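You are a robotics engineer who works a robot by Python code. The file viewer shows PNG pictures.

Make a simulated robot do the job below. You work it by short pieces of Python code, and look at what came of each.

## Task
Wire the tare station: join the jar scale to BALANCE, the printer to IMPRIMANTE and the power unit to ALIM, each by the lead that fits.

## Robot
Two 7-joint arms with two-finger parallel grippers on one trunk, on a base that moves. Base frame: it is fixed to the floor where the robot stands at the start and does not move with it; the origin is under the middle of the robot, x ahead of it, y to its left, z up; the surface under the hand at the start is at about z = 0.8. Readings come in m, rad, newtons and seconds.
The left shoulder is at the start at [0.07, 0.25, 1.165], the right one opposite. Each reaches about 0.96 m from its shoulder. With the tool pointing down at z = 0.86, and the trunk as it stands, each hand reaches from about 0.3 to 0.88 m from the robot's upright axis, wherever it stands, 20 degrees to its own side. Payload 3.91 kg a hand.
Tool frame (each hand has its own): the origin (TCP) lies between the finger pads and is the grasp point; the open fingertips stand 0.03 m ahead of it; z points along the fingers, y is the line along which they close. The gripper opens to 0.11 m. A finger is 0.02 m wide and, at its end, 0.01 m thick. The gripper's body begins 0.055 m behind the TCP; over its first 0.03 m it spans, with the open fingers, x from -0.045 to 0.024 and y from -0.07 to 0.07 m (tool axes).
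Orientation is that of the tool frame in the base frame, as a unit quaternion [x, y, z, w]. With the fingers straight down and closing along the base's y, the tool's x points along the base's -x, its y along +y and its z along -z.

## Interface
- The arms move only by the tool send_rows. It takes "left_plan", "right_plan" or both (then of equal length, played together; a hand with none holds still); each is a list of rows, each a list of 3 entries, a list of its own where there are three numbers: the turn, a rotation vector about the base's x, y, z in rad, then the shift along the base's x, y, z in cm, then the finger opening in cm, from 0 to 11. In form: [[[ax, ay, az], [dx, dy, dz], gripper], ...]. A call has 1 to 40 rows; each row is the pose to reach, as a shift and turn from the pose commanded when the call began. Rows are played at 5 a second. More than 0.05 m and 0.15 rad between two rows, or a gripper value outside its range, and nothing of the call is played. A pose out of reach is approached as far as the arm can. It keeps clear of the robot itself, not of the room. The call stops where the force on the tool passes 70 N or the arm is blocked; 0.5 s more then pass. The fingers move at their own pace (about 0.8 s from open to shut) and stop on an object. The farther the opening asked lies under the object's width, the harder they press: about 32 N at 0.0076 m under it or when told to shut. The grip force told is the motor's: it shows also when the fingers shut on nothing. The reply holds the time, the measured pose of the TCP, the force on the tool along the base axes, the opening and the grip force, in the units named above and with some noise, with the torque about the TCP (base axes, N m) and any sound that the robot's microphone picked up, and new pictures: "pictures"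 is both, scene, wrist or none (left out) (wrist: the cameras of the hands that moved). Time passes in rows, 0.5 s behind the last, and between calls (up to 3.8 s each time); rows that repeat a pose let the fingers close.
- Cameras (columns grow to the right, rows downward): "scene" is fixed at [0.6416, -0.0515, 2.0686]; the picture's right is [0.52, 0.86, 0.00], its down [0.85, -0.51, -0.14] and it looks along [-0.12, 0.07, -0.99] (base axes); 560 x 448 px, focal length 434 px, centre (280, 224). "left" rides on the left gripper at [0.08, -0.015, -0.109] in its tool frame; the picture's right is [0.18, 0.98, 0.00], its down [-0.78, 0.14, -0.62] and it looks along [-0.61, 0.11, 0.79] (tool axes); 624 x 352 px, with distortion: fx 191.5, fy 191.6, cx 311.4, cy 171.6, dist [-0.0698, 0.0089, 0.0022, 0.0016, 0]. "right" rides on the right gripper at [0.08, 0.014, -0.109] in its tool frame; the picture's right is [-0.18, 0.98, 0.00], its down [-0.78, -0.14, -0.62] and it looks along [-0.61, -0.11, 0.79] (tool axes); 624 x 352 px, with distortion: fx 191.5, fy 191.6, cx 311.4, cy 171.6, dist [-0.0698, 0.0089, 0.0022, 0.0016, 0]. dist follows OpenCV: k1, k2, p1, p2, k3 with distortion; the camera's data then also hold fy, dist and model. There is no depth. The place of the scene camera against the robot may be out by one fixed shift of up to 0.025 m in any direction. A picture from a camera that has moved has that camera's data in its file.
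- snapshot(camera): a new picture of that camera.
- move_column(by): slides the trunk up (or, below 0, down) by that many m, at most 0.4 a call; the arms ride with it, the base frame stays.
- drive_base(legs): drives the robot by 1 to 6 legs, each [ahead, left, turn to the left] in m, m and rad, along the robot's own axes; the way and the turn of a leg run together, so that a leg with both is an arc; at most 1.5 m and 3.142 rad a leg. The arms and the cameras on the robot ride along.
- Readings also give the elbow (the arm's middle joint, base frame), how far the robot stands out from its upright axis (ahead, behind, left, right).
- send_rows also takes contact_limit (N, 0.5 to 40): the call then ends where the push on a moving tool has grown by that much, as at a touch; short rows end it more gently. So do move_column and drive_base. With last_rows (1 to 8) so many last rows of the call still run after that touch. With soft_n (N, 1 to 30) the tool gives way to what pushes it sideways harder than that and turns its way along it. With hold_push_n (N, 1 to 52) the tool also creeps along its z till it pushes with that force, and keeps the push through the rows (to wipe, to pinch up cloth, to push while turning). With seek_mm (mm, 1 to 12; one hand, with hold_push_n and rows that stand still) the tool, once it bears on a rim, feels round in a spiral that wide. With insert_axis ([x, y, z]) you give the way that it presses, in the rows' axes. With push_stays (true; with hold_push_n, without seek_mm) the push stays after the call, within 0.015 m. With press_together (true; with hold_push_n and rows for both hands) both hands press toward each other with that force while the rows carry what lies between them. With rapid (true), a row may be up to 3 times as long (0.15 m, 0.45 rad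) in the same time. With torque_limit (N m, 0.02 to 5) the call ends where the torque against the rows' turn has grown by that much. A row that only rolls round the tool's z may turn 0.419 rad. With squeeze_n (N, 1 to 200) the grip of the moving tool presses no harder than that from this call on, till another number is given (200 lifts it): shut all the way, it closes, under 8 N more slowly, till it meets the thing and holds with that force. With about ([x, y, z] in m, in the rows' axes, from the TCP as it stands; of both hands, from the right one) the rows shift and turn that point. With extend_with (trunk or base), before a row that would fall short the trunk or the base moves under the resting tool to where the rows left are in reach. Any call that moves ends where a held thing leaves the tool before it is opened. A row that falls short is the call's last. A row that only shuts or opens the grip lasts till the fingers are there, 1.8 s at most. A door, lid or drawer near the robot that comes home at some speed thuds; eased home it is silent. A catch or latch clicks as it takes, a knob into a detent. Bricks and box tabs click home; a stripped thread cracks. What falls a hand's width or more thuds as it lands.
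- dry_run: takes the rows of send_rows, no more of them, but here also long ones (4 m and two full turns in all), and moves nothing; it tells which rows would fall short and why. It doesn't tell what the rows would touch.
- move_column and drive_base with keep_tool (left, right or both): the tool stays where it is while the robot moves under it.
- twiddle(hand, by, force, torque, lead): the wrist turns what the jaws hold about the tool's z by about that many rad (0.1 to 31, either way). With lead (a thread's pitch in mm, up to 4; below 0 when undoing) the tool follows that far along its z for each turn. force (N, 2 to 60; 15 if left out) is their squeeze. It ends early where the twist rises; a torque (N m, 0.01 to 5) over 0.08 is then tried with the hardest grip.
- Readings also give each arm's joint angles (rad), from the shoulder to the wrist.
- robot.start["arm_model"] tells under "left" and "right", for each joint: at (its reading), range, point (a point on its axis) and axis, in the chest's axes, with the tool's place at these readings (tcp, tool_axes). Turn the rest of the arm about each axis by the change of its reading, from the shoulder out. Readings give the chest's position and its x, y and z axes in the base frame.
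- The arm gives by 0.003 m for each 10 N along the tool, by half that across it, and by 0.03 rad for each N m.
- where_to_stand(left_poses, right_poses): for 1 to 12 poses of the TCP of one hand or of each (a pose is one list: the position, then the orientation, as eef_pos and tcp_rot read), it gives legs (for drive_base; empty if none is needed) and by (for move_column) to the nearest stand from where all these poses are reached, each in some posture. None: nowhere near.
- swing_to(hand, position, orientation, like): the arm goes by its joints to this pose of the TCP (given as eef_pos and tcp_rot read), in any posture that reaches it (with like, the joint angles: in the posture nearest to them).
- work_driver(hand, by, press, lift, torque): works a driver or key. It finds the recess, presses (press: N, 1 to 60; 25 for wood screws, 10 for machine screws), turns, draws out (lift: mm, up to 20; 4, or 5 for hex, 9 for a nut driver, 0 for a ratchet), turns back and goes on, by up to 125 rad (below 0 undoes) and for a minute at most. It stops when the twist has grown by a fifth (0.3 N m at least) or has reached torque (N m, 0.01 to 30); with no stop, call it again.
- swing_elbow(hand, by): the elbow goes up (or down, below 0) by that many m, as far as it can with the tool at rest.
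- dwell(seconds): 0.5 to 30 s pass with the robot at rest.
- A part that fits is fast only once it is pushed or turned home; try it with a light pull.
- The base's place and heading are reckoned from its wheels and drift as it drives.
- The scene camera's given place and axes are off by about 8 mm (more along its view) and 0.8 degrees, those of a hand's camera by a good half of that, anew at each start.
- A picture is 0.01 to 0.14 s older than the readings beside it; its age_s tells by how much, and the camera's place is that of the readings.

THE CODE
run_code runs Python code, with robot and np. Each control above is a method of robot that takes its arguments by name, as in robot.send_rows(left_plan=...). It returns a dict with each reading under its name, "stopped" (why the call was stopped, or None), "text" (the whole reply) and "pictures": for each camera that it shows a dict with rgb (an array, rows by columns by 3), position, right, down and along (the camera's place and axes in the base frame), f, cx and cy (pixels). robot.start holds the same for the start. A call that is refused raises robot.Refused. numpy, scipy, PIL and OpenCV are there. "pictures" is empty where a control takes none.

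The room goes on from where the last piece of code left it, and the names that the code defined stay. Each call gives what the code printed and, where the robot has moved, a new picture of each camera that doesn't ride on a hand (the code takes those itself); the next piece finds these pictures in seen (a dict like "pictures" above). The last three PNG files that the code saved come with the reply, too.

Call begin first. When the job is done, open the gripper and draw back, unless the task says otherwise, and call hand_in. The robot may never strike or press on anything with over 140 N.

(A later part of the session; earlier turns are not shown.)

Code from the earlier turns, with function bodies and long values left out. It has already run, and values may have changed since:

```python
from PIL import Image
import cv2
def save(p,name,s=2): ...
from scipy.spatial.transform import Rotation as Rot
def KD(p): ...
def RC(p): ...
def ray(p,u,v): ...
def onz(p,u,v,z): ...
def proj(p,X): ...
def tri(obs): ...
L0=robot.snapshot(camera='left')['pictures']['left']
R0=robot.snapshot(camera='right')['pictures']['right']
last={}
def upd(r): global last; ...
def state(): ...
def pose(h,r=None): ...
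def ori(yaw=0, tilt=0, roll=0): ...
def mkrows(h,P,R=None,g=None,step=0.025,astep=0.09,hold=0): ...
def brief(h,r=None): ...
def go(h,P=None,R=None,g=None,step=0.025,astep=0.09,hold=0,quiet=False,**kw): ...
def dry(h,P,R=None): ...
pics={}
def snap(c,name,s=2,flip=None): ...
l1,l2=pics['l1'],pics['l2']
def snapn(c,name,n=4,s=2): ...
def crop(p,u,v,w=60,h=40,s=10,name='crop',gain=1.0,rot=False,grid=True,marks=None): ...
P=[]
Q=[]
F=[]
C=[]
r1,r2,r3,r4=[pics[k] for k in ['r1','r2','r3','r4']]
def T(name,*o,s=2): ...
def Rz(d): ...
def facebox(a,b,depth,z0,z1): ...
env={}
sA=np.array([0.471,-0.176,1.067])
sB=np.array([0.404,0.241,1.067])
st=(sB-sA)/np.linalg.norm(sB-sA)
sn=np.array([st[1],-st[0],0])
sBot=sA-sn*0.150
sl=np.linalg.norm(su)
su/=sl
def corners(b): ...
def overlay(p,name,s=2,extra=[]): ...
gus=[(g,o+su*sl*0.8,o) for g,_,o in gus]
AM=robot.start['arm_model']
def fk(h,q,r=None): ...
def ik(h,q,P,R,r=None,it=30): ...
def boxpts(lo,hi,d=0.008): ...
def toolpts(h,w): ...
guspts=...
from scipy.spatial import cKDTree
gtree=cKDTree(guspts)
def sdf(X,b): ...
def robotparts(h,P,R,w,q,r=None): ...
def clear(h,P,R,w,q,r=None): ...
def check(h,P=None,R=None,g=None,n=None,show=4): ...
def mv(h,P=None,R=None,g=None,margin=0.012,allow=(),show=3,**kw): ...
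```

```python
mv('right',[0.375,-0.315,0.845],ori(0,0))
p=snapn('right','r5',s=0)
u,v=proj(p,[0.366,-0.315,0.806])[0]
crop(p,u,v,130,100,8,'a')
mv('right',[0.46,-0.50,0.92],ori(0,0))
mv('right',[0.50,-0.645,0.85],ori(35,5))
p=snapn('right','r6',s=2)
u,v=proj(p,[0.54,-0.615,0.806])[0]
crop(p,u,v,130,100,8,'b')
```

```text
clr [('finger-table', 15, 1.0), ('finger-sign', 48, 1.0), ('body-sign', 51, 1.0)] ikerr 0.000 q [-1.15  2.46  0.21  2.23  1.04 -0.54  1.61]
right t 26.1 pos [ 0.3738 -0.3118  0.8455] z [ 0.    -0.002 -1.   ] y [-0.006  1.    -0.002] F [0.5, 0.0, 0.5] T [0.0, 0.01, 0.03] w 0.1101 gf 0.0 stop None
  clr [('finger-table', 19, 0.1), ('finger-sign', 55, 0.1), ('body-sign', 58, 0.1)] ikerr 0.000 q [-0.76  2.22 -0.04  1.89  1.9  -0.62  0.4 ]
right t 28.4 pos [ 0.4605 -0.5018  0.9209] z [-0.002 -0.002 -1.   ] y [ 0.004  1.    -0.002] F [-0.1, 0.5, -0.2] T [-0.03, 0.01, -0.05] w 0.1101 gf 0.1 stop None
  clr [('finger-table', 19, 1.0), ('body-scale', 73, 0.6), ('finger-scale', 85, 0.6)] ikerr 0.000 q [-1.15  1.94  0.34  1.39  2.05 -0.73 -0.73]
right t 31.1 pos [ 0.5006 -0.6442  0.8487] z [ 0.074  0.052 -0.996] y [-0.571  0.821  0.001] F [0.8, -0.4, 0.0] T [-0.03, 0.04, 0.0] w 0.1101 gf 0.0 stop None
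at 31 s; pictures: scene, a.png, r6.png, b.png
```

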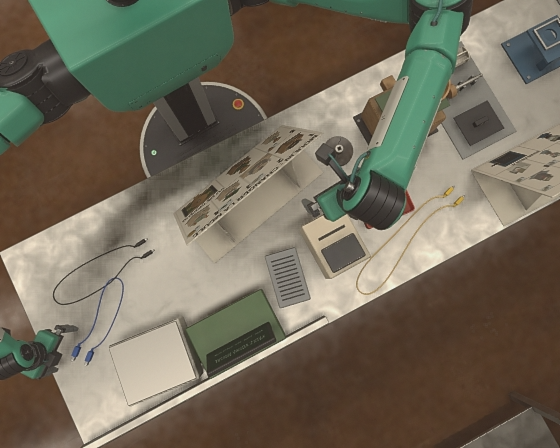

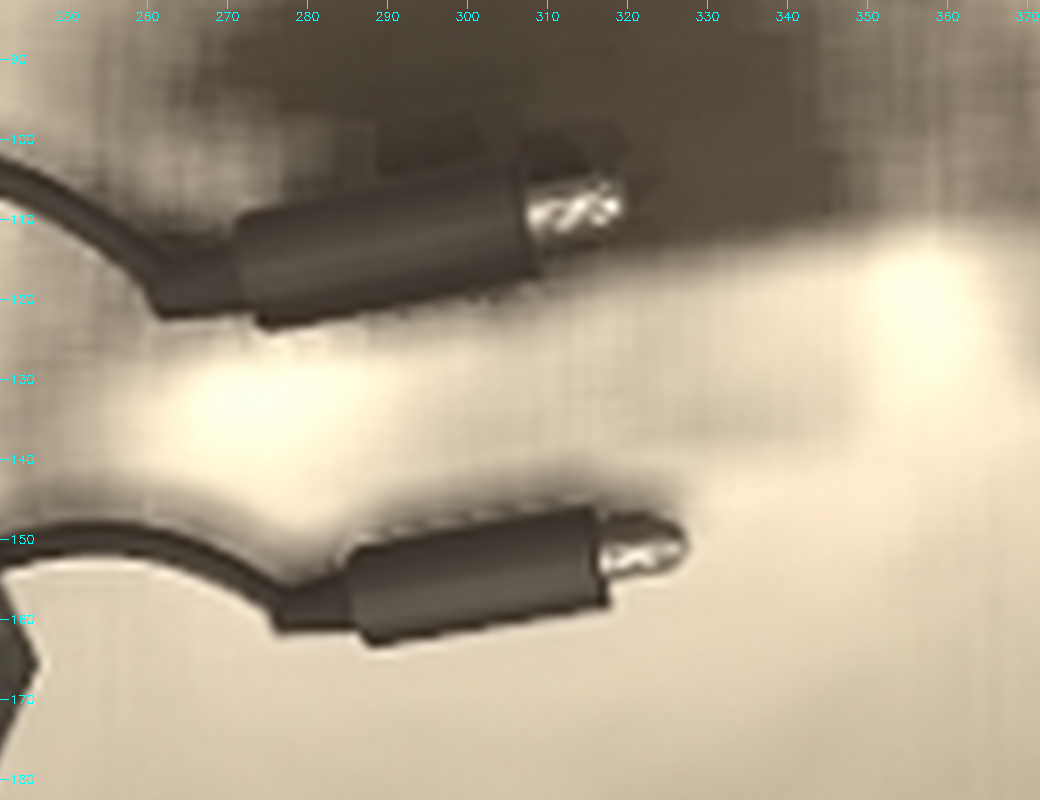

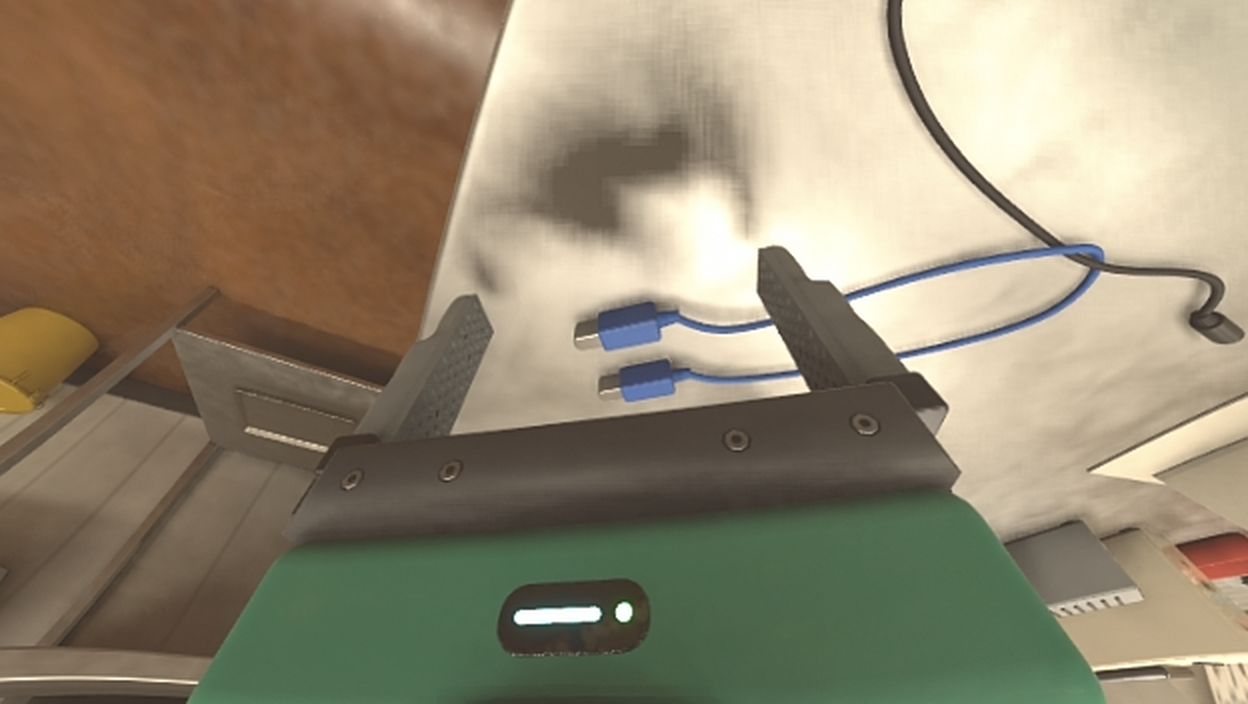

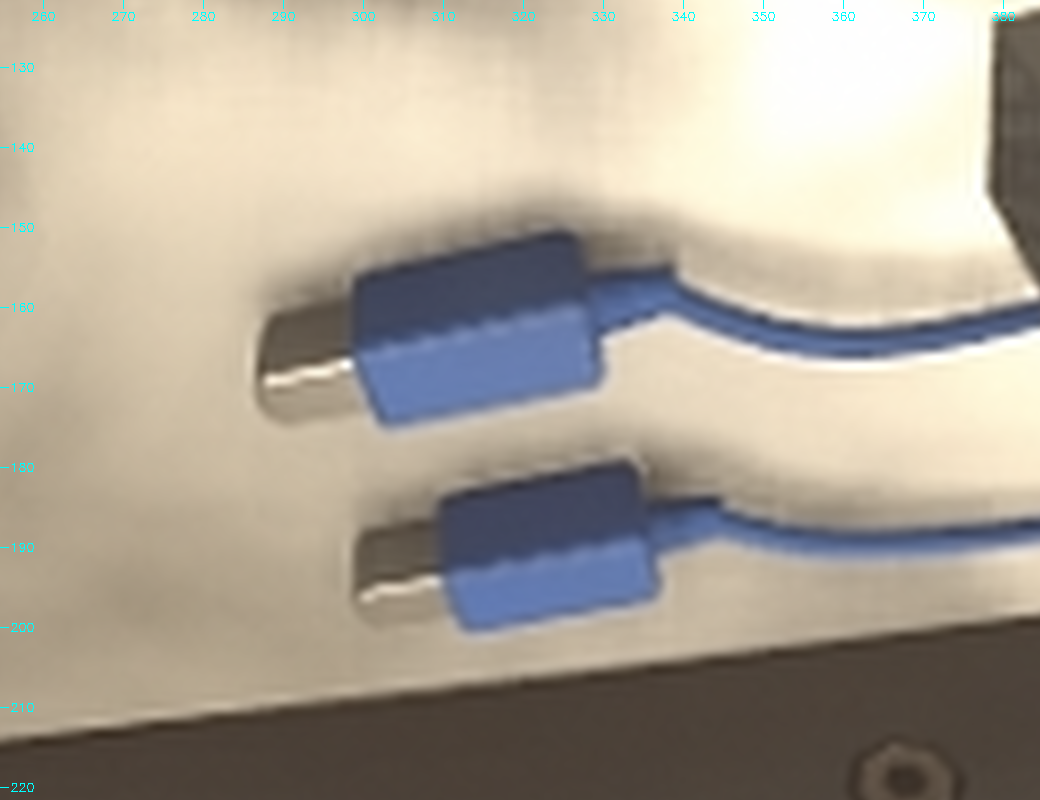

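```python
views=[([0.52,-0.61,0.85],ori(-40,10)),([0.51,-0.60,0.87],ori(-10,-15)),([0.50,-0.50,0.87],ori(30,15)),([0.51,-0.42,0.86],ori(-10,15)),([0.50,-0.42,0.87],ori(-35,30)),([0.51,-0.42,0.87],ori(15,40))]
for P,R in views:
    pass
names=[]
for i,(P,R) in enumerate(views):
    mv('right',P,R,hold=2); snapn('right','rc%d'%i,s=0); names.append('rc%d'%i)
def sheet(names,fn,cols=2):
    ims=[np.clip(pics[n]['rgb'],0,255).astype(np.uint8) for n in names]
    while len(ims)%cols: ims.append(ims[0]*0)
    Image.fromarray(np.vstack([np.hstack(ims[i:i+cols]) for i in range(0,len(ims),cols)])).save(fn+'.png')
sheet(names,'a')
```

```text
clr [('finger-table', 17, 0.4), ('finger-scale', 20, 1.0), ('body-scale', 26, 1.0)] ikerr 0.000 q [-1.07  2.28 -0.05  1.54  2.12 -0.36  0.83]
right t 34.5 pos [ 0.5226 -0.6093  0.8496] z [ 0.127 -0.11  -0.986] y [ 0.643  0.766 -0.002] F [-0.5, -0.8, 0.3] T [0.01, 0.01, 0.03] w 0.1101 gf 0.0 stop None
  clr [('finger-scale', 17, 0.8), ('finger-table', 20, 0.1), ('body-scale', 25, 0.1)] ikerr 0.000 q [-1.15  2.37  0.    1.31  2.59 -0.89 -0.1 ]
right t 36.9 pos [ 0.5078 -0.6018  0.8698] z [-0.249  0.047 -0.967] y [0.171 0.985 0.004] F [0.0, -0.6, 0.5] T [0.01, -0.01, 0.02] w 0.1101 gf 0.0 stop None
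  clr [('finger-scale', 24, 1.0), ('body-scale', 35, 0.1), ('finger-table', 36, 0.3)] ikerr 0.000 q [-0.94  2.11  0.07  1.8   1.87 -0.35 -0.19]
right t 39.4 pos [ 0.5012 -0.4999  0.8688] z [ 0.222  0.127 -0.967] y [-0.5    0.866 -0.001] F [-0.1, -0.1, -0.3] T [-0.02, -0.01, -0.02] w 0.1101 gf 0.0 stop None
  clr [('finger-scale', 21, 0.2), ('finger-table', 28, 1.0), ('body-scale', 50, 0.3)] ikerr 0.036 q [-1.04  2.57 -0.12  1.92  2.86  0.12 -0.14]
right t 42.0 pos [ 0.51   -0.419   0.8611] z [ 0.255 -0.042 -0.966] y [0.172 0.985 0.003] F [-0.8, -0.2, 1.0] T [0.01, 0.03, 0.0] w 0.1101 gf 0.1 stop None
  clr [('finger-scale', 26, 1.0), ('finger-table', 30, 0.1), ('body-scale', 57, 0.1)] ikerr 0.000 q [-1.15  2.27  0.3   2.08  0.62 -0.87  2.29]
right t 43.7 pos [ 0.4998 -0.4203  0.8706] z [ 0.408 -0.291 -0.865] y [ 0.577  0.817 -0.003] F [-0.5, 0.4, -0.3] T [0.01, -0.01, -0.01] w 0.1101 gf 0.1 stop None
  clr [('finger-scale', 14, 1.0), ('finger-table', 39, 0.4), ('body-scale', 66, 1.0)] ikerr 0.000 q [-1.09  2.02  0.2   2.01 -0.14 -0.38  1.93]
right t 46.2 pos [ 0.5095 -0.4211  0.8706] z [ 0.62   0.17  -0.766] y [-0.262  0.965  0.002] F [0.4, -1.2, 0.3] T [-0.03, 0.02, 0.0] w 0.1101 gf 0.0 stop None
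at 46 s; pictures: scene, a.png
```

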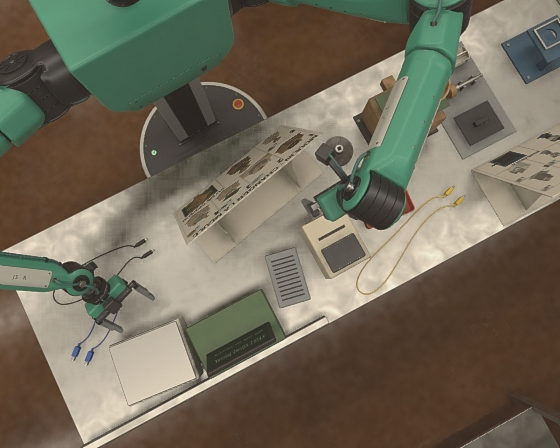

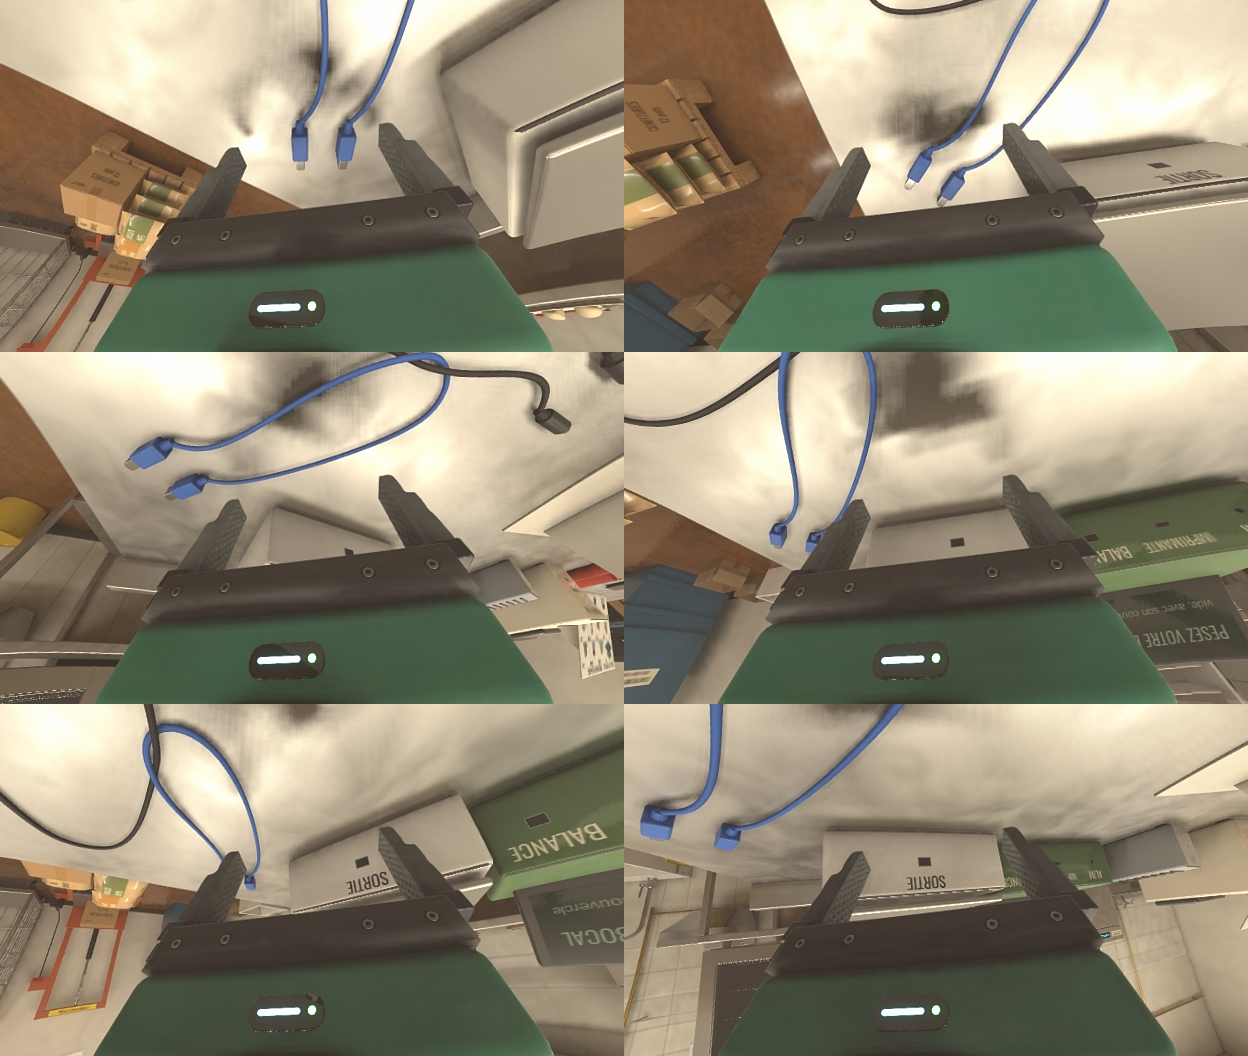

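```python
from scipy.optimize import least_squares
from scipy import ndimage as ndi
cal={'left':np.zeros(6),'right':np.zeros(6)}
def cp(p,c):
    # camera corrected by c (rotvec, shift; camera axes)
    q=dict(p); U,_,Vt=np.linalg.svd(RC(p));R=U@Vt; Rn=R@Rot.from_rotvec(c[:3]).as_matrix()
    q['position']=np.array(p['position'])+R@c[3:]; q['right'],q['down'],q['along']=Rn.T; return q
def rect(p,C,yaw,w=0.03,h=0.024,res=0.0002):
    t=Rz(yaw).apply([0,-1,0]); up=np.array([0,0,1.])
    a=np.arange(-w/2,w/2+1e-9,res);b=np.arange(h/2,-h/2-1e-9,-res)
    A,B=np.meshgrid(a,b); X=C+A[...,None]*t+B[...,None]*up
    uv=proj(p,X.reshape(-1,3)).reshape(A.shape+(2,)).astype(np.float32)
    return cv2.remap(np.asarray(p['rgb'],np.float32),uv[...,0],uv[...,1],cv2.INTER_CUBIC),A,B,t
def findsock(p,C,yaw,size,it=4):
    C=np.array(C,float)
    for k in range(it):
        m=0.006 if k<2 else 0.003
        im,A,B,t=rect(p,C,yaw,size[0]+2*m,size[1]+2*m)
        g=im[...,1]
        bd=np.ones(g.shape,bool);bd[3:-3,3:-3]=False
        M=np.stack([A*0+1,A,B],-1); co=np.linalg.lstsq(M[bd],g[bd],rcond=None)[0]; bg=M@co
        d=1-g/bg; mx=np.percentile(d,97); wgt=np.clip((d/mx-0.25)/0.5,0,1)
        lab,n=ndi.label(wgt>0); 
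        if n==0: return None
        wgt=wgt*(lab==1+np.argmax(ndi.sum(wgt,lab,range(1,n+1))))
        a=(wgt*A).sum()/wgt.sum();b=(wgt*B).sum()/wgt.sum()
        sw=np.sqrt(12*(wgt*(A-a)**2).sum()/wgt.sum());sh=np.sqrt(12*(wgt*(B-b)**2).sum()/wgt.sum())
        C=C+a*t+[0,0,b]
    return proj(p,C)[0],(sw*1000,sh*1000),rect(p,C,yaw)[0]
SK={'scale':([0.578,-0.4246,0.840],-9,(0.014,0.010)),'BAL':([0.633,-0.28,0.841],-3,(0.014,0.010)),'IMP':([0.638,-0.204,0.841],-3,(0.013,0.006)),'ALIM':([0.6426,-0.1247,0.841],-3,(0.007,0.007))}
vis={'scale':['r3','r4','rc1','rc3','rc4','rc5'],'BAL':['r2','r3','r4','rc4'],'IMP':['r1','r2','r3','r4','rc3','rc5'],'ALIM':['r1','r2','rc3','rc5']}
obs=[];tiles=[]
for k,(C,yaw,size) in SK.items():
    row=[]
    for n in vis[k]:
        uv,sz,im=findsock(pics[n],C,yaw,size); obs.append((k,n,uv)); row.append(im); print(k,n,uv,np.round(sz,1))
    while len(row)<6: row.append(row[0]*0)
    tiles.append(np.hstack(row))
Image.fromarray(np.clip(np.vstack(tiles)*1.4,0,255).astype(np.uint8)).save('a.png')
def calib(obs,X0,prior=(0.008,0.004)):
    keys=list(X0)
    def f(x):
        r=[proj(cp(pics[n],x[:6]),x[6+3*keys.index(k):9+3*keys.index(k)])[0]-uv for k,n,uv in obs]
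        return np.r_[np.ravel(r)/0.25,x[:3]/prior[0],x[3:6]/prior[1]]
    s=least_squares(f,np.r_[np.zeros(6),np.ravel([X0[k] for k in keys])],x_scale=0.001,loss='soft_l1')
    sd=np.sqrt(np.diag(np.linalg.inv(s.jac.T@s.jac)))
    print('cal',s.x[:6],'sd',sd[:6]); 
    for (k,n,uv),r in zip(obs,s.fun[:-6].reshape(-1,2)*0.25): print(k,n,r.round(2),end='; ')
    print()
    X={k:s.x[6+3*i:9+3*i] for i,k in enumerate(keys)}
    for i,k in enumerate(keys): print(k,X[k],sd[6+3*i:9+3*i])
    return s.x[:6],X
c,X=calib(obs,{k:v[0] for k,v in SK.items()})
```

```text
scale r3 [118.1822 136.0973] [14.1 10. ]
scale r4 [169.5381  94.8971] [14.2 10.1]
scale rc1 [534.36   164.9531] [13.5 10. ]
scale rc3 [332.89   190.0254] [14.   9.9]
scale rc4 [361.6114 157.8937] [14.1  9.9]
scale rc5 [300.1728 157.3142] [13.7  9.8]
BAL r2 [452.673  161.8218] [12.6  8.3]
BAL r3 [288.0041 162.7928] [12.1  8.4]
BAL r4 [299.7478 127.5488] [12.8  7.7]
BAL rc4 [536.7171 115.9723] [12.7  8.5]
IMP r1 [441.6921 138.6114] [12.3  5.1]
IMP r2 [508.2174 155.3   ] [12.5  5. ]
IMP r3 [350.1322 164.516 ] [12.6  4.8]
IMP r4 [350.2363 131.1656] [12.2  5. ]
IMP rc3 [537.8203 171.9875] [12.6  5.1]
IMP rc5 [433.1836 159.0984] [12.4  6. ]
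ALIM r1 [486.2138 134.4215] [5.2 5.2]
ALIM r2 [560.734  149.1775] [5. 5.]
ALIM rc3 [634.7668 162.5833] [12.8 12.8]
ALIM rc5 [467.4675 157.1704] [5.1 5.1]
cal [ 0.0018 -0.0021 -0.0025  0.0028  0.0013  0.0051] sd [0.0028 0.0031 0.002  0.0012 0.0013 0.0007]
scale r3 [-1.06  0.26]; scale r4 [1.69 0.16]; scale rc1 [-0.13 -0.61]; scale rc3 [0.17 0.03]; scale rc4 [0.52 0.03]; scale rc5 [-0.54 -0.47]; BAL r2 [-0.23  0.35]; BAL r3 [-0.43 -0.07]; BAL r4 [ 0.43 -0.07]; BAL rc4 [ 0.11 -0.08]; IMP r1 [ 0.26 -0.27]; IMP r2 [0.08 0.1 ]; IMP r3 [-0.33 -0.02]; IMP r4 [0.54 0.  ]; IMP rc3 [-0.09  0.36]; IMP rc5 [-0.09 -0.43]; ALIM r1 [0.26 0.32]; ALIM r2 [0.15 0.8 ]; ALIM rc3 [-19.85  -3.09]; ALIM rc5 [0.26 0.08]; 
scale [ 0.5785 -0.4178  0.8419] [0.0008 0.0014 0.0009]
BAL [ 0.6338 -0.2775  0.8409] [0.0012 0.0011 0.0011]
IMP [ 0.639  -0.2023  0.8406] [0.001  0.0016 0.0012]
ALIM [ 0.6444 -0.1279  0.8414] [0.0014 0.0025 0.0014]
at 46 s; pictures: a.png
```

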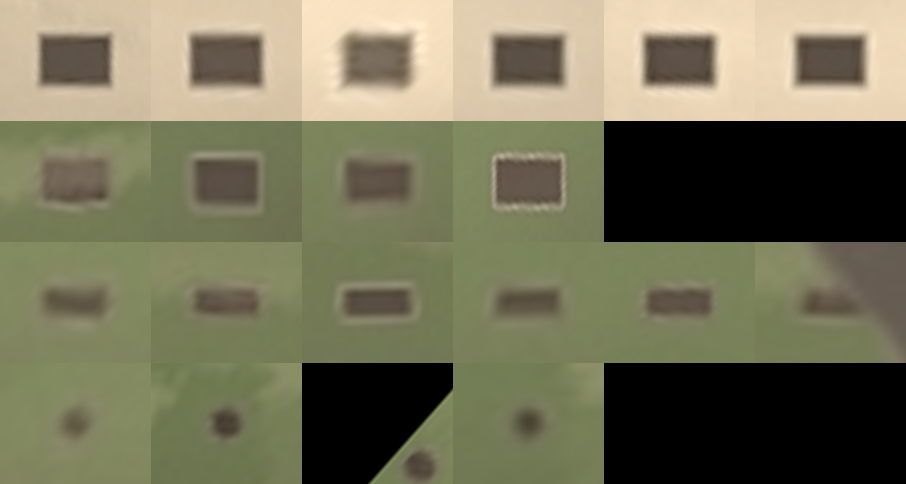

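```python
from scipy.spatial import ConvexHull
def contour_pts(F,level,u0,v0):
    P=[]
    a=F[:,:-1]-level;b=F[:,1:]-level; m=(a*b<0); i,j=np.nonzero(m); P.append(np.c_[j+a[m]/(a[m]-b[m]),i])
    a=F[:-1]-level;b=F[1:]-level; m=(a*b<0); i,j=np.nonzero(m); P.append(np.c_[j,i+a[m]/(a[m]-b[m])])
    return np.vstack(P)+[u0,v0]
def edge_obs(p,X,feat,level,rad=30):
    u,v=np.round(proj(p,X)[0]).astype(int); u0=max(0,u-rad);v0=max(0,v-rad)
    im=np.asarray(p['rgb'],np.float32)[v0:v+rad,u0:u+rad]
    return contour_pts(feat(im),level,u0,v0)
def polysd(Q,pts):
    H=ConvexHull(Q).equations
    return (pts@H[:,:2].T+H[:,2]).max(1)
def boxc(x0,x1,w,h): return np.array([[x,y,z] for x in(x0,x1) for y in(-w/2,w/2) for z in(-h/2,h/2)])
def cylc(x0,x1,d,d1=None):
    d1=d1 or d
    return np.array([[x,dd/2*np.cos(a),dd/2*np.sin(a)] for x,dd in((x0,d),(x1,d1)) for a in np.linspace(0,2*np.pi,16,endpoint=False)])
fblue=lambda im:(im[...,2]-im[...,0])
def plugR(y,p=0,r=0): return Rot.from_euler('ZYX',[y,p,r])
bv={'b1':['r1','r2','r6','rc0','rc1','rc2','rc3','rc5'],'b2':['r1','r2','r6','rc0','rc1','rc2','rc5']}
B0={'b1':np.array([0.524,-0.627,0.807]),'b2':np.array([0.554,-0.603,0.807])}
cal['right']=c
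E={(k,n):edge_obs(cp(pics[n],c),B0[k],fblue,0.0,28) for k in bv for n in bv[k]}
def showfit(items,fn,s=6,w=56,cols=5):
    ims=[]
    for p,parts,pts in items:
        Q=[proj(p,X) for X in parts]; u,v=np.vstack(Q).mean(0); u0=int(round(u-w/2));v0=int(round(v-w/2))
        im=crop(p,u,v,w,w,s,None,grid=False)
        for q in Q:
            hq=q[ConvexHull(q).vertices]; cv2.polylines(im,[np.round(((hq-[u0,v0])*s+(s-1)/2)*16).astype(np.int32)],True,(255,0,0),1,cv2.LINE_AA,4)
        if pts is not None:
            for x,y in pts: cv2.circle(im,(int(round((x-u0)*s+(s-1)/2)),int(round((y-v0)*s+(s-1)/2))),1,(0,255,0),-1)
        ims.append(im)
    while len(ims)%cols: ims.append(ims[0]*0)
    Image.fromarray(np.vstack([np.hstack(ims[i:i+cols]) for i in range(0,len(ims),cols)])).save(fn+'.png')
obs2=[o for o in obs if o[1]!='r3' and (o[0],o[1]) not in[('ALIM','rc3'),('IMP','rc5')]]
keys=list(SK)
def bparts(x,k):
    i=0 if k=='b1' else 1; L,W,H=x[18:21]; q=x[21+6*i:27+6*i]; R=plugR(*q[3:])
    return [q[:3]+R.apply(v) for v in (boxc(-L/2,L/2,W,H),cylc(-L/2-0.01,-L/2,0.006,0.008))]
def fall(x,gate=None):
    r=[np.ravel([proj(cp(pics[n],x[:6]),x[6+3*keys.index(k):9+3*keys.index(k)])[0]-uv for k,n,uv in obs2])/0.25,x[:3]/0.008,x[3:6]/0.004]
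    D={}
    for (k,n),pts in E.items():
        p=cp(pics[n],x[:6]); pa=bparts(x,k)
        d0=polysd(proj(p,pa[0]),pts);d1=polysd(proj(p,pa[1]),pts); D[(k,n)]=(d0,d1)
        if gate is not None: r.append(d0[gate[(k,n)]]/0.8)
    return np.concatenate(r) if gate is not None else D
x=np.r_[c,np.ravel([X[k] for k in keys]),0.03,0.017,0.014,B0['b1'],-0.85,0,0,B0['b2'],-0.75,0,0]
for g in (5,3,1.5,1.0):
    D=fall(x); gate={k:(np.abs(d0)<g)&(d1>1.5) for k,(d0,d1) in D.items()}
    s=least_squares(fall,x,args=(gate,),x_scale=0.001,loss='cauchy',max_nfev=25); x=s.x
sd=np.sqrt(np.diag(np.linalg.inv(s.jac.T@s.jac)))
print('cal',x[:6],sd[:6]);print(x[6:18].reshape(4,3));print('dims',x[18:21]);print(x[21:].reshape(2,6))
print((s.fun[:2*len(obs2)]*0.25).reshape(-1,2).round(2).tolist())
showfit([(cp(pics[n],x[:6]),bparts(x,k),E[(k,n)][gate[(k,n)]]) for k,n in E],'a',s=5,w=50)
```

```text
cal [ 0.0035  0.0114 -0.0045  0.0024  0.0011  0.0055] [0.0014 0.001  0.0006 0.0002 0.0003 0.0002]
[[ 0.5787 -0.4158  0.842 ]
 [ 0.6307 -0.2755  0.8422]
 [ 0.6384 -0.1995  0.8401]
 [ 0.6428 -0.1221  0.8406]]
dims [0.0269 0.0133 0.0291]
[[ 0.5261 -0.6229  0.8041 -0.8696  0.0351  0.002 ]
 [ 0.5573 -0.5975  0.8039 -0.8726  0.0146  0.0199]]
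[[0.49, -0.13], [-2.12, -0.11], [-0.08, 0.33], [0.12, 0.09], [-0.85, -0.0], [-0.14, 1.03], [-0.04, -0.23], [0.09, 0.01], [-1.11, -0.13], [-1.72, 0.2], [0.16, 0.1], [-2.08, -0.09], [0.11, -0.16], [-0.14, 0.34], [0.06, -0.08]]
at 46 s; pictures: a.png
```

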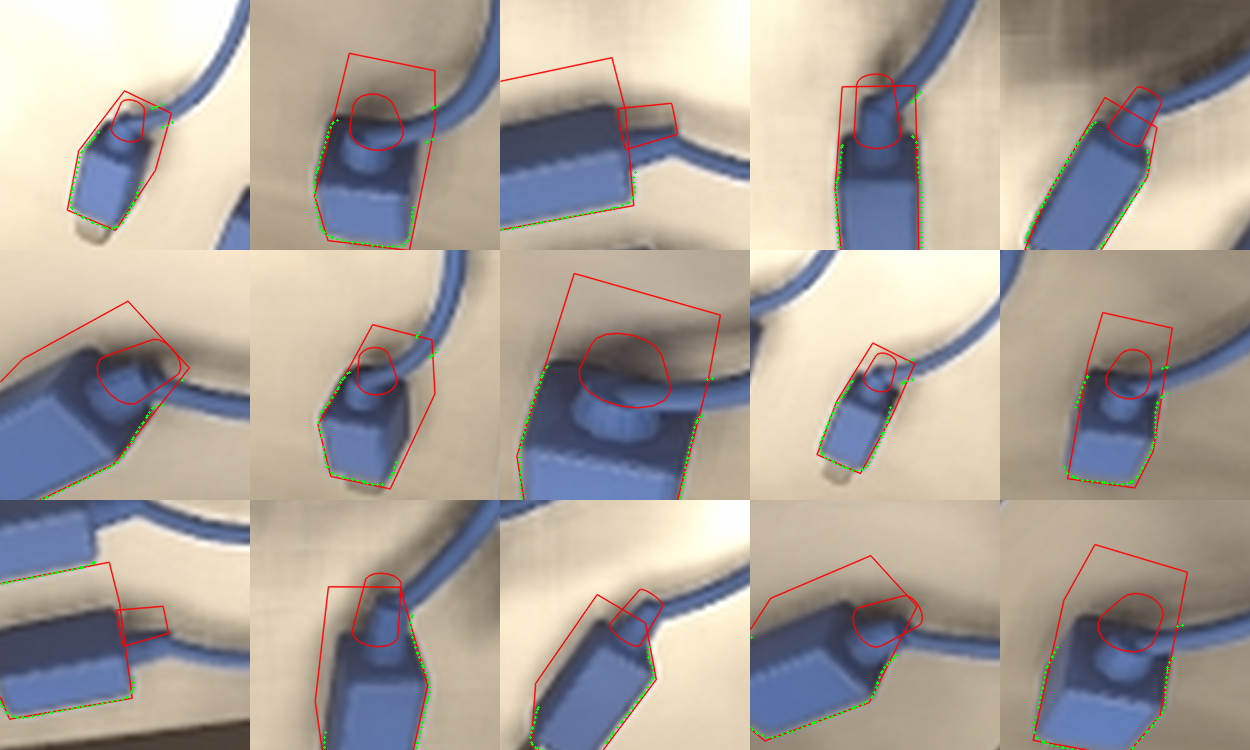

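```python
def boxedges(V,cam):
    # V: 8 corners in boxc order; returns visible edges (i,j,silhouette)
    c=V.mean(0); faces={}
    for bit in (1,2,4):
        for val in (0,1):
            idx=[i for i in range(8) if bool(i&bit)==bool(val)]; fc=V[idx].mean(0); n=(fc-c)/np.linalg.norm(fc-c); d=(cam-fc)/np.linalg.norm(cam-fc)
            faces[(bit,val)]=n@d
    out=[]
    for i in range(8):
        for b in (1,2,4):
            if not i&b:
                fs=[faces[(bb,int(bool(i&bb)))] for bb in (1,2,4) if bb!=b]
                if max(fs)>0: out.append((i,i|b,min(fs)<=0,min(np.abs(fs))))
    return out
def search(p,a,b,rng,occ=(),trim=0.12,minstr=6):
    A,B=proj(p,np.array([a,b])); L=np.linalg.norm(B-A)
    if L<4: return []
    t=(B-A)/L;n=np.array([-t[1],t[0]]); res=[]
    img=np.asarray(p['rgb'],np.float32); s=np.arange(-rng-0.5,rng+0.51,0.125)
    for f in np.linspace(trim,1-trim,max(2,int(L/1.5))):
        Q=proj(p,a+(b-a)*f)[0]
        if not(3<Q[0]<620 and 3<Q[1]<348): continue
        if any(polysd(o,Q[None])[0]<1.5 for o in occ): continue
        G=Q+s[:,None,None]*n+np.array([-0.7,0,0.7])[None,:,None]*t
        v=cv2.remap(img,G[...,0].astype(np.float32),G[...,1].astype(np.float32),cv2.INTER_CUBIC).mean(1)
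        g=np.linalg.norm(v[8:]-v[:-8],axis=1); k=np.argmax(g)
        if k in(0,len(g)-1) or g[k]<minstr: continue
        w=np.clip(g-0.8*g[k],0,None)*(np.abs(np.arange(len(g))-k)<8)
        res.append((f,Q+n*((w*s[4:-4]).sum()/w.sum()),n))
    return res
def collect(p,V,rng,occ=(),sil=False):
    M=[]
    for i,j,s_,m in boxedges(V,p['position']):
        if (sil or m<0.15) and not s_: continue
        for f,Q,n in search(p,V[i],V[j],rng,occ): M.append((i,j,f,*Q,*n))
    return np.array(M).reshape(-1,7)
def eres(p,V,M):
    if len(M)==0: return np.zeros(0)
    Xs=V[M[:,0].astype(int)]*(1-M[:,2:3])+V[M[:,1].astype(int)]*M[:,2:3]
    return ((proj(p,Xs)-M[:,3:5])*M[:,5:7]).sum(1)
x=np.r_[c,np.ravel([X[k] for k in keys]),0.028,0.0135,0.017,0.5262,-0.6232,0.8095,-0.87,0,0,0.5573,-0.598,0.8095,-0.87,0,0]
def fall(x,MM):
    r=[np.ravel([proj(cp(pics[n],x[:6]),x[6+3*keys.index(k):9+3*keys.index(k)])[0]-uv for k,n,uv in obs2])/0.25,x[:3]/0.008,x[3:6]/0.004]
    for (k,n),M in MM.items(): r.append(eres(cp(pics[n],x[:6]),bparts(x,k)[0],M)/0.7)
    return np.concatenate(r)
for g in (3,2.5,1.5,1.2):
    MM={}
    for k,n in E:
        p=cp(pics[n],x[:6]);pa=bparts(x,k); MM[(k,n)]=collect(p,pa[0],g,[proj(p,pa[1])])
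    s=least_squares(fall,x,args=(MM,),x_scale=0.001,loss='cauchy',max_nfev=15); x=s.x
sd=np.sqrt(np.diag(np.linalg.inv(s.jac.T@s.jac)))
print('cal',x[:6],sd[:6]);print(x[6:18].reshape(4,3));print('dims',x[18:21]);print(x[21:].reshape(2,6))
print((s.fun[:2*len(obs2)]*0.25).reshape(-1,2).round(2).tolist())
showfit([(cp(pics[n],x[:6]),bparts(x,k),MM[(k,n)][:,3:5]) for k,n in E],'a',s=5,w=50)
```

```text
cal [ 0.0036  0.0107 -0.0071  0.0028  0.0014  0.0054] [0.0013 0.0009 0.0005 0.0002 0.0003 0.0002]
[[ 0.5769 -0.4149  0.843 ]
 [ 0.6303 -0.2754  0.8421]
 [ 0.6375 -0.1981  0.8407]
 [ 0.6427 -0.122   0.8401]]
dims [0.0267 0.0132 0.0144]
[[ 0.5263 -0.6228  0.8112 -0.8885 -0.0205 -0.0217]
 [ 0.5573 -0.5975  0.8109 -0.8849 -0.0172 -0.0144]]
[[0.36, -1.11], [-0.04, -1.45], [0.08, -0.02], [-0.1, 0.11], [-0.05, 0.11], [-0.09, 1.06], [-0.04, -0.61], [0.07, -0.01], [0.05, -0.22], [-0.04, 0.56], [1.23, 0.08], [-0.05, -0.05], [0.08, -0.1], [-0.11, 0.44], [0.06, -0.08]]
at 46 s; pictures: a.png
```

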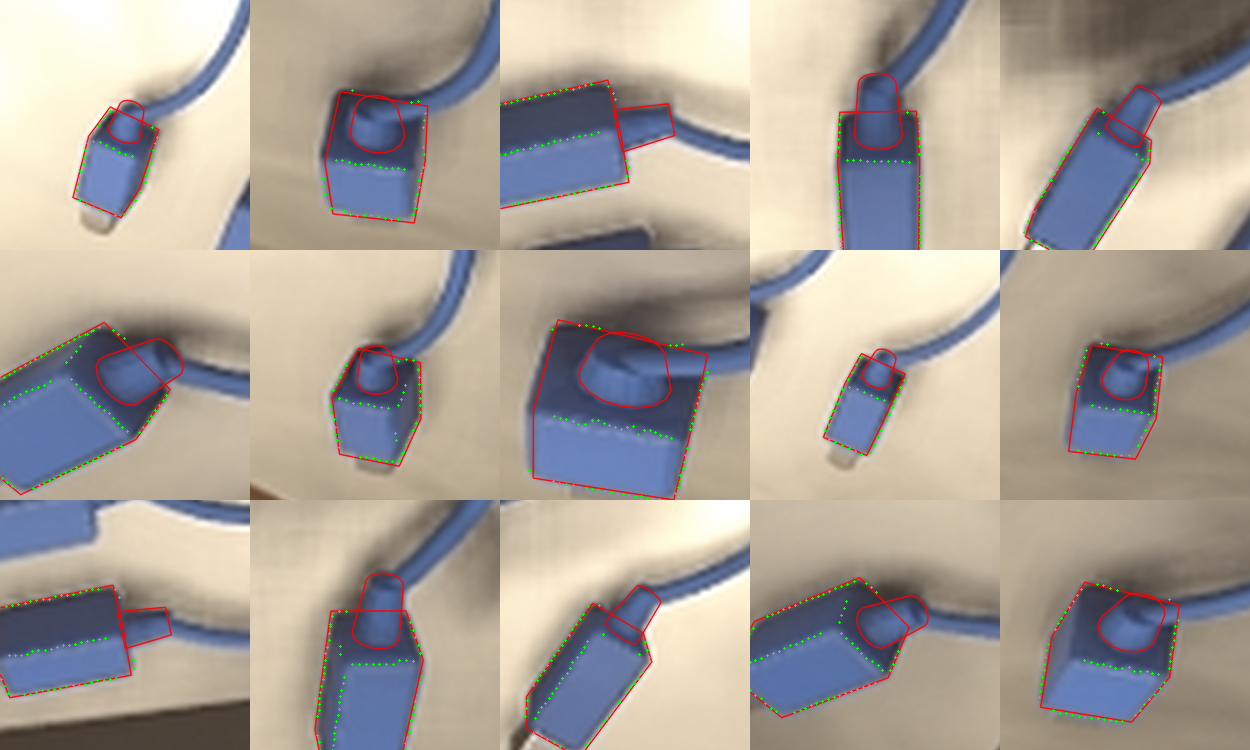

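```python
xb=x.copy(); cal['right']=x[:6].copy()
ims=[]
for n in ['rc0','rc1','r6','rc2']:
    p=cp(pics[n],x[:6]); u,v=proj(p,[0.553,-0.624,0.81])[0]
    ims.append(crop(p,u,v,76,60,8,None))
Image.fromarray(np.vstack([np.hstack(ims[:2]),np.hstack(ims[2:])])).save('a.png')
```

```text
at 46 s; pictures: a.png
```

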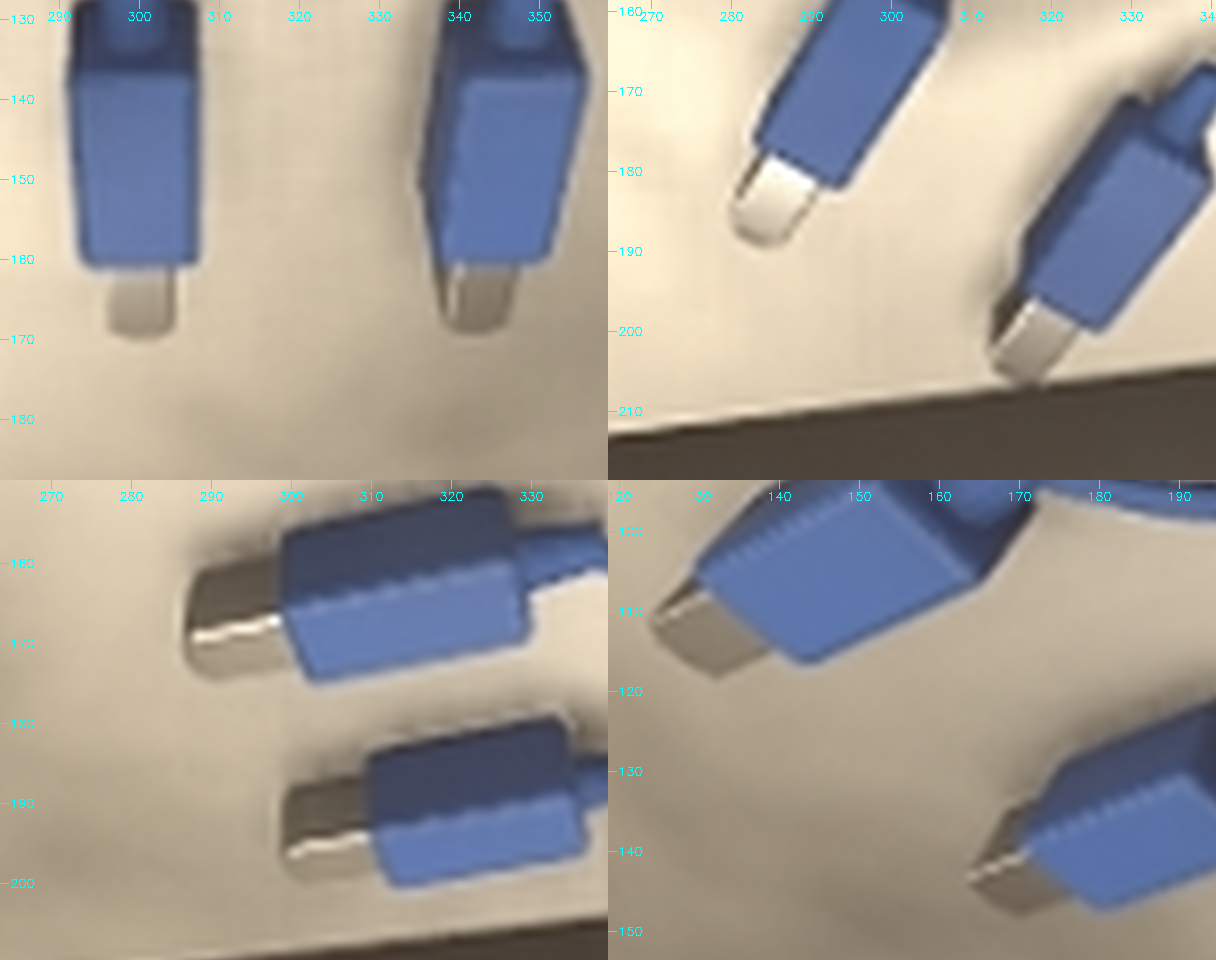

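```python
mv('right',[0.47,-0.45,1.0],ori(0,20))
mv('left',[0.69,0.40,1.18],ori(40,0))
print(last['left_elbow'],last['left_joint angles'])
snapn('left','l3')
check('left',[0.70,0.49,0.88],ori(80,0)); dry('left',[0.70,0.49,0.88],ori(80,0))
```

```text
clr [('finger-scale', 19, 0.1), ('finger-table', 51, 0.1), ('body-scale', 76, 0.1)] ikerr 0.000 q [-0.55  2.57 -0.32  2.17  0.99 -0.09  1.51]
right t 48.6 pos [ 0.4721 -0.4488  0.9996] z [ 0.341  0.    -0.94 ] y [0. 1. 0.] F [0.2, 0.0, -0.2] T [0.04, 0.02, -0.01] w 0.1101 gf 0.0 stop None
  clr [('finger-sign2', 159, 1.0), ('finger-funnel', 183, 1.0), ('finger-sign', 195, 0.0)] ikerr 0.000 q [ 1.95  0.81 -1.88  1.25 -1.32  1.62 -2.04]
left t 51.4 pos [0.6902 0.3983 1.1774] z [-0.004 -0.001 -1.   ] y [-0.641  0.767  0.001] F [-0.3, -0.4, 0.2] T [0.0, -0.01, 0.04] w 0.11 gf 0.1 stop None
[0.3406, 0.5282, 1.343] [1.939, 0.822, -1.859, 1.265, -1.332, 1.632, -2.033]
  clr [('fore-funnel', 44, 1.0), ('finger-table', 50, 1.0), ('fore-sign2', 52, 1.0), ('wrist-sign2', 56, 1.0)] ikerr 0.000 q [ 1.49  0.81 -1.96  1.   -1.37  1.16 -1.58]
every row is in reach
at 51 s; pictures: scene, l3.png
```

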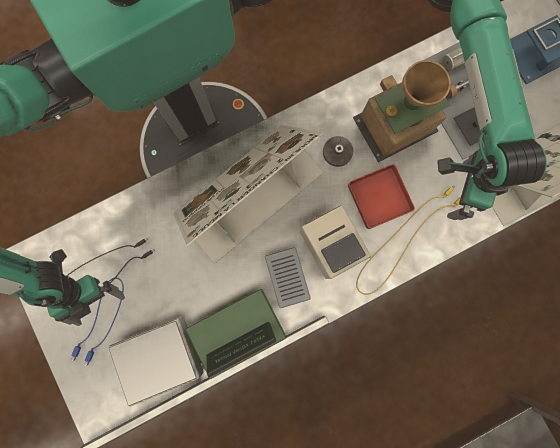

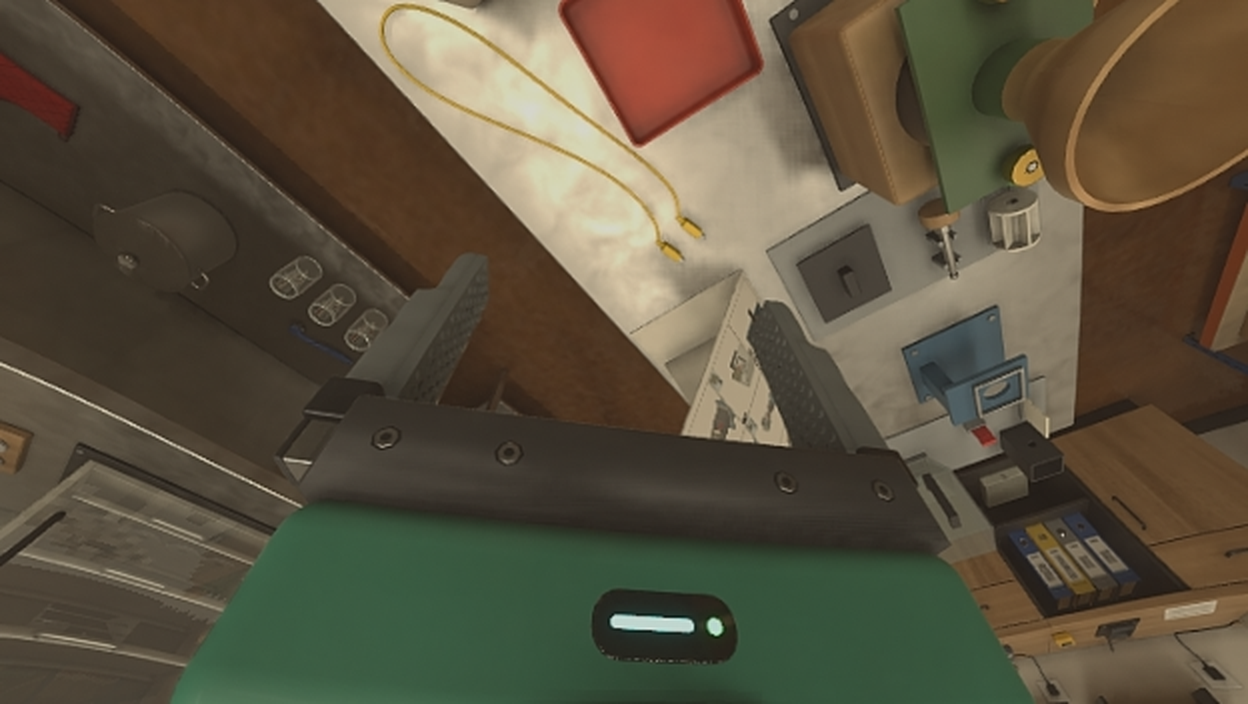

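```python
l3=pics['l3']
T('s2 top',(l2,953,552),(l1,1080,556),(L0,1052,543))
T('s2 bot',(l2,871,361),(l1,968,375),(L0,1004,343),(l3,741,270))
T('s2 base',(l1,923,462),(L0,928,415),(l3,631,333))
mv('left',[0.70,0.48,1.0],ori(70,0)); print(last['left_elbow'])
mv('left',[0.70,0.49,0.92],ori(70,0)); print(last['left_elbow'])
check('left',show=5)
p=snapn('left','l4')
u,v=proj(p,[0.705,0.537,0.806])[0]
crop(p,u,v,100,70,10,'a')
```

```text
s2 top [0.8134 0.612  1.0746] [[0.4, -0.6], [-1.3, 0.1], [0.7, 0.6]]
s2 bot [0.6649 0.6277 0.8138] [[0.0, 0.0], [-0.9, -0.1], [0.0, 0.6], [1.0, 0.0]]
s2 base [0.8469 0.6124 0.816 ] [[-1.3, -0.5], [0.2, 1.2], [1.3, -0.1]]
  clr [('body-sign2', 70, 1.0), ('finger-sign2', 84, 1.0), ('wrist-sign2', 102, 1.0)] ikerr 0.000 q [ 1.69  0.87 -1.95  1.14 -1.38  1.34 -1.68]
left t 54.2 pos [0.7007 0.4803 1.0022] z [-0.002  0.003 -1.   ] y [-0.94   0.341  0.003] F [0.6, 0.8, 0.1] T [0.01, 0.05, 0.01] w 0.11 gf 0.1 stop None
[0.3398, 0.5451, 1.2777]
  clr [('wrist-sign2', 58, 1.0), ('body-sign2', 60, 1.0), ('fore-sign2', 64, 1.0)] ikerr 0.000 q [ 1.58  0.83 -2.    1.06 -1.35  1.21 -1.73]
left t 55.5 pos [0.6977 0.4917 0.9205] z [-0.002  0.003 -1.   ] y [-0.94   0.341  0.003] F [0.7, 0.2, 0.4] T [0.0, 0.01, 0.0] w 0.11 gf 0.1 stop None
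[0.3512, 0.5356, 1.2399]
  clr [('wrist-sign2', 57, 1.0), ('body-sign2', 59, 1.0), ('fore-sign2', 63, 1.0), ('fore-funnel', 71, 1.0), ('finger-sign2', 72, 1.0)] ikerr 0.000 q [ 1.57  0.84 -1.98  1.07 -1.37  1.21 -1.73]
at 55 s; pictures: scene, l4.png, a.png
```

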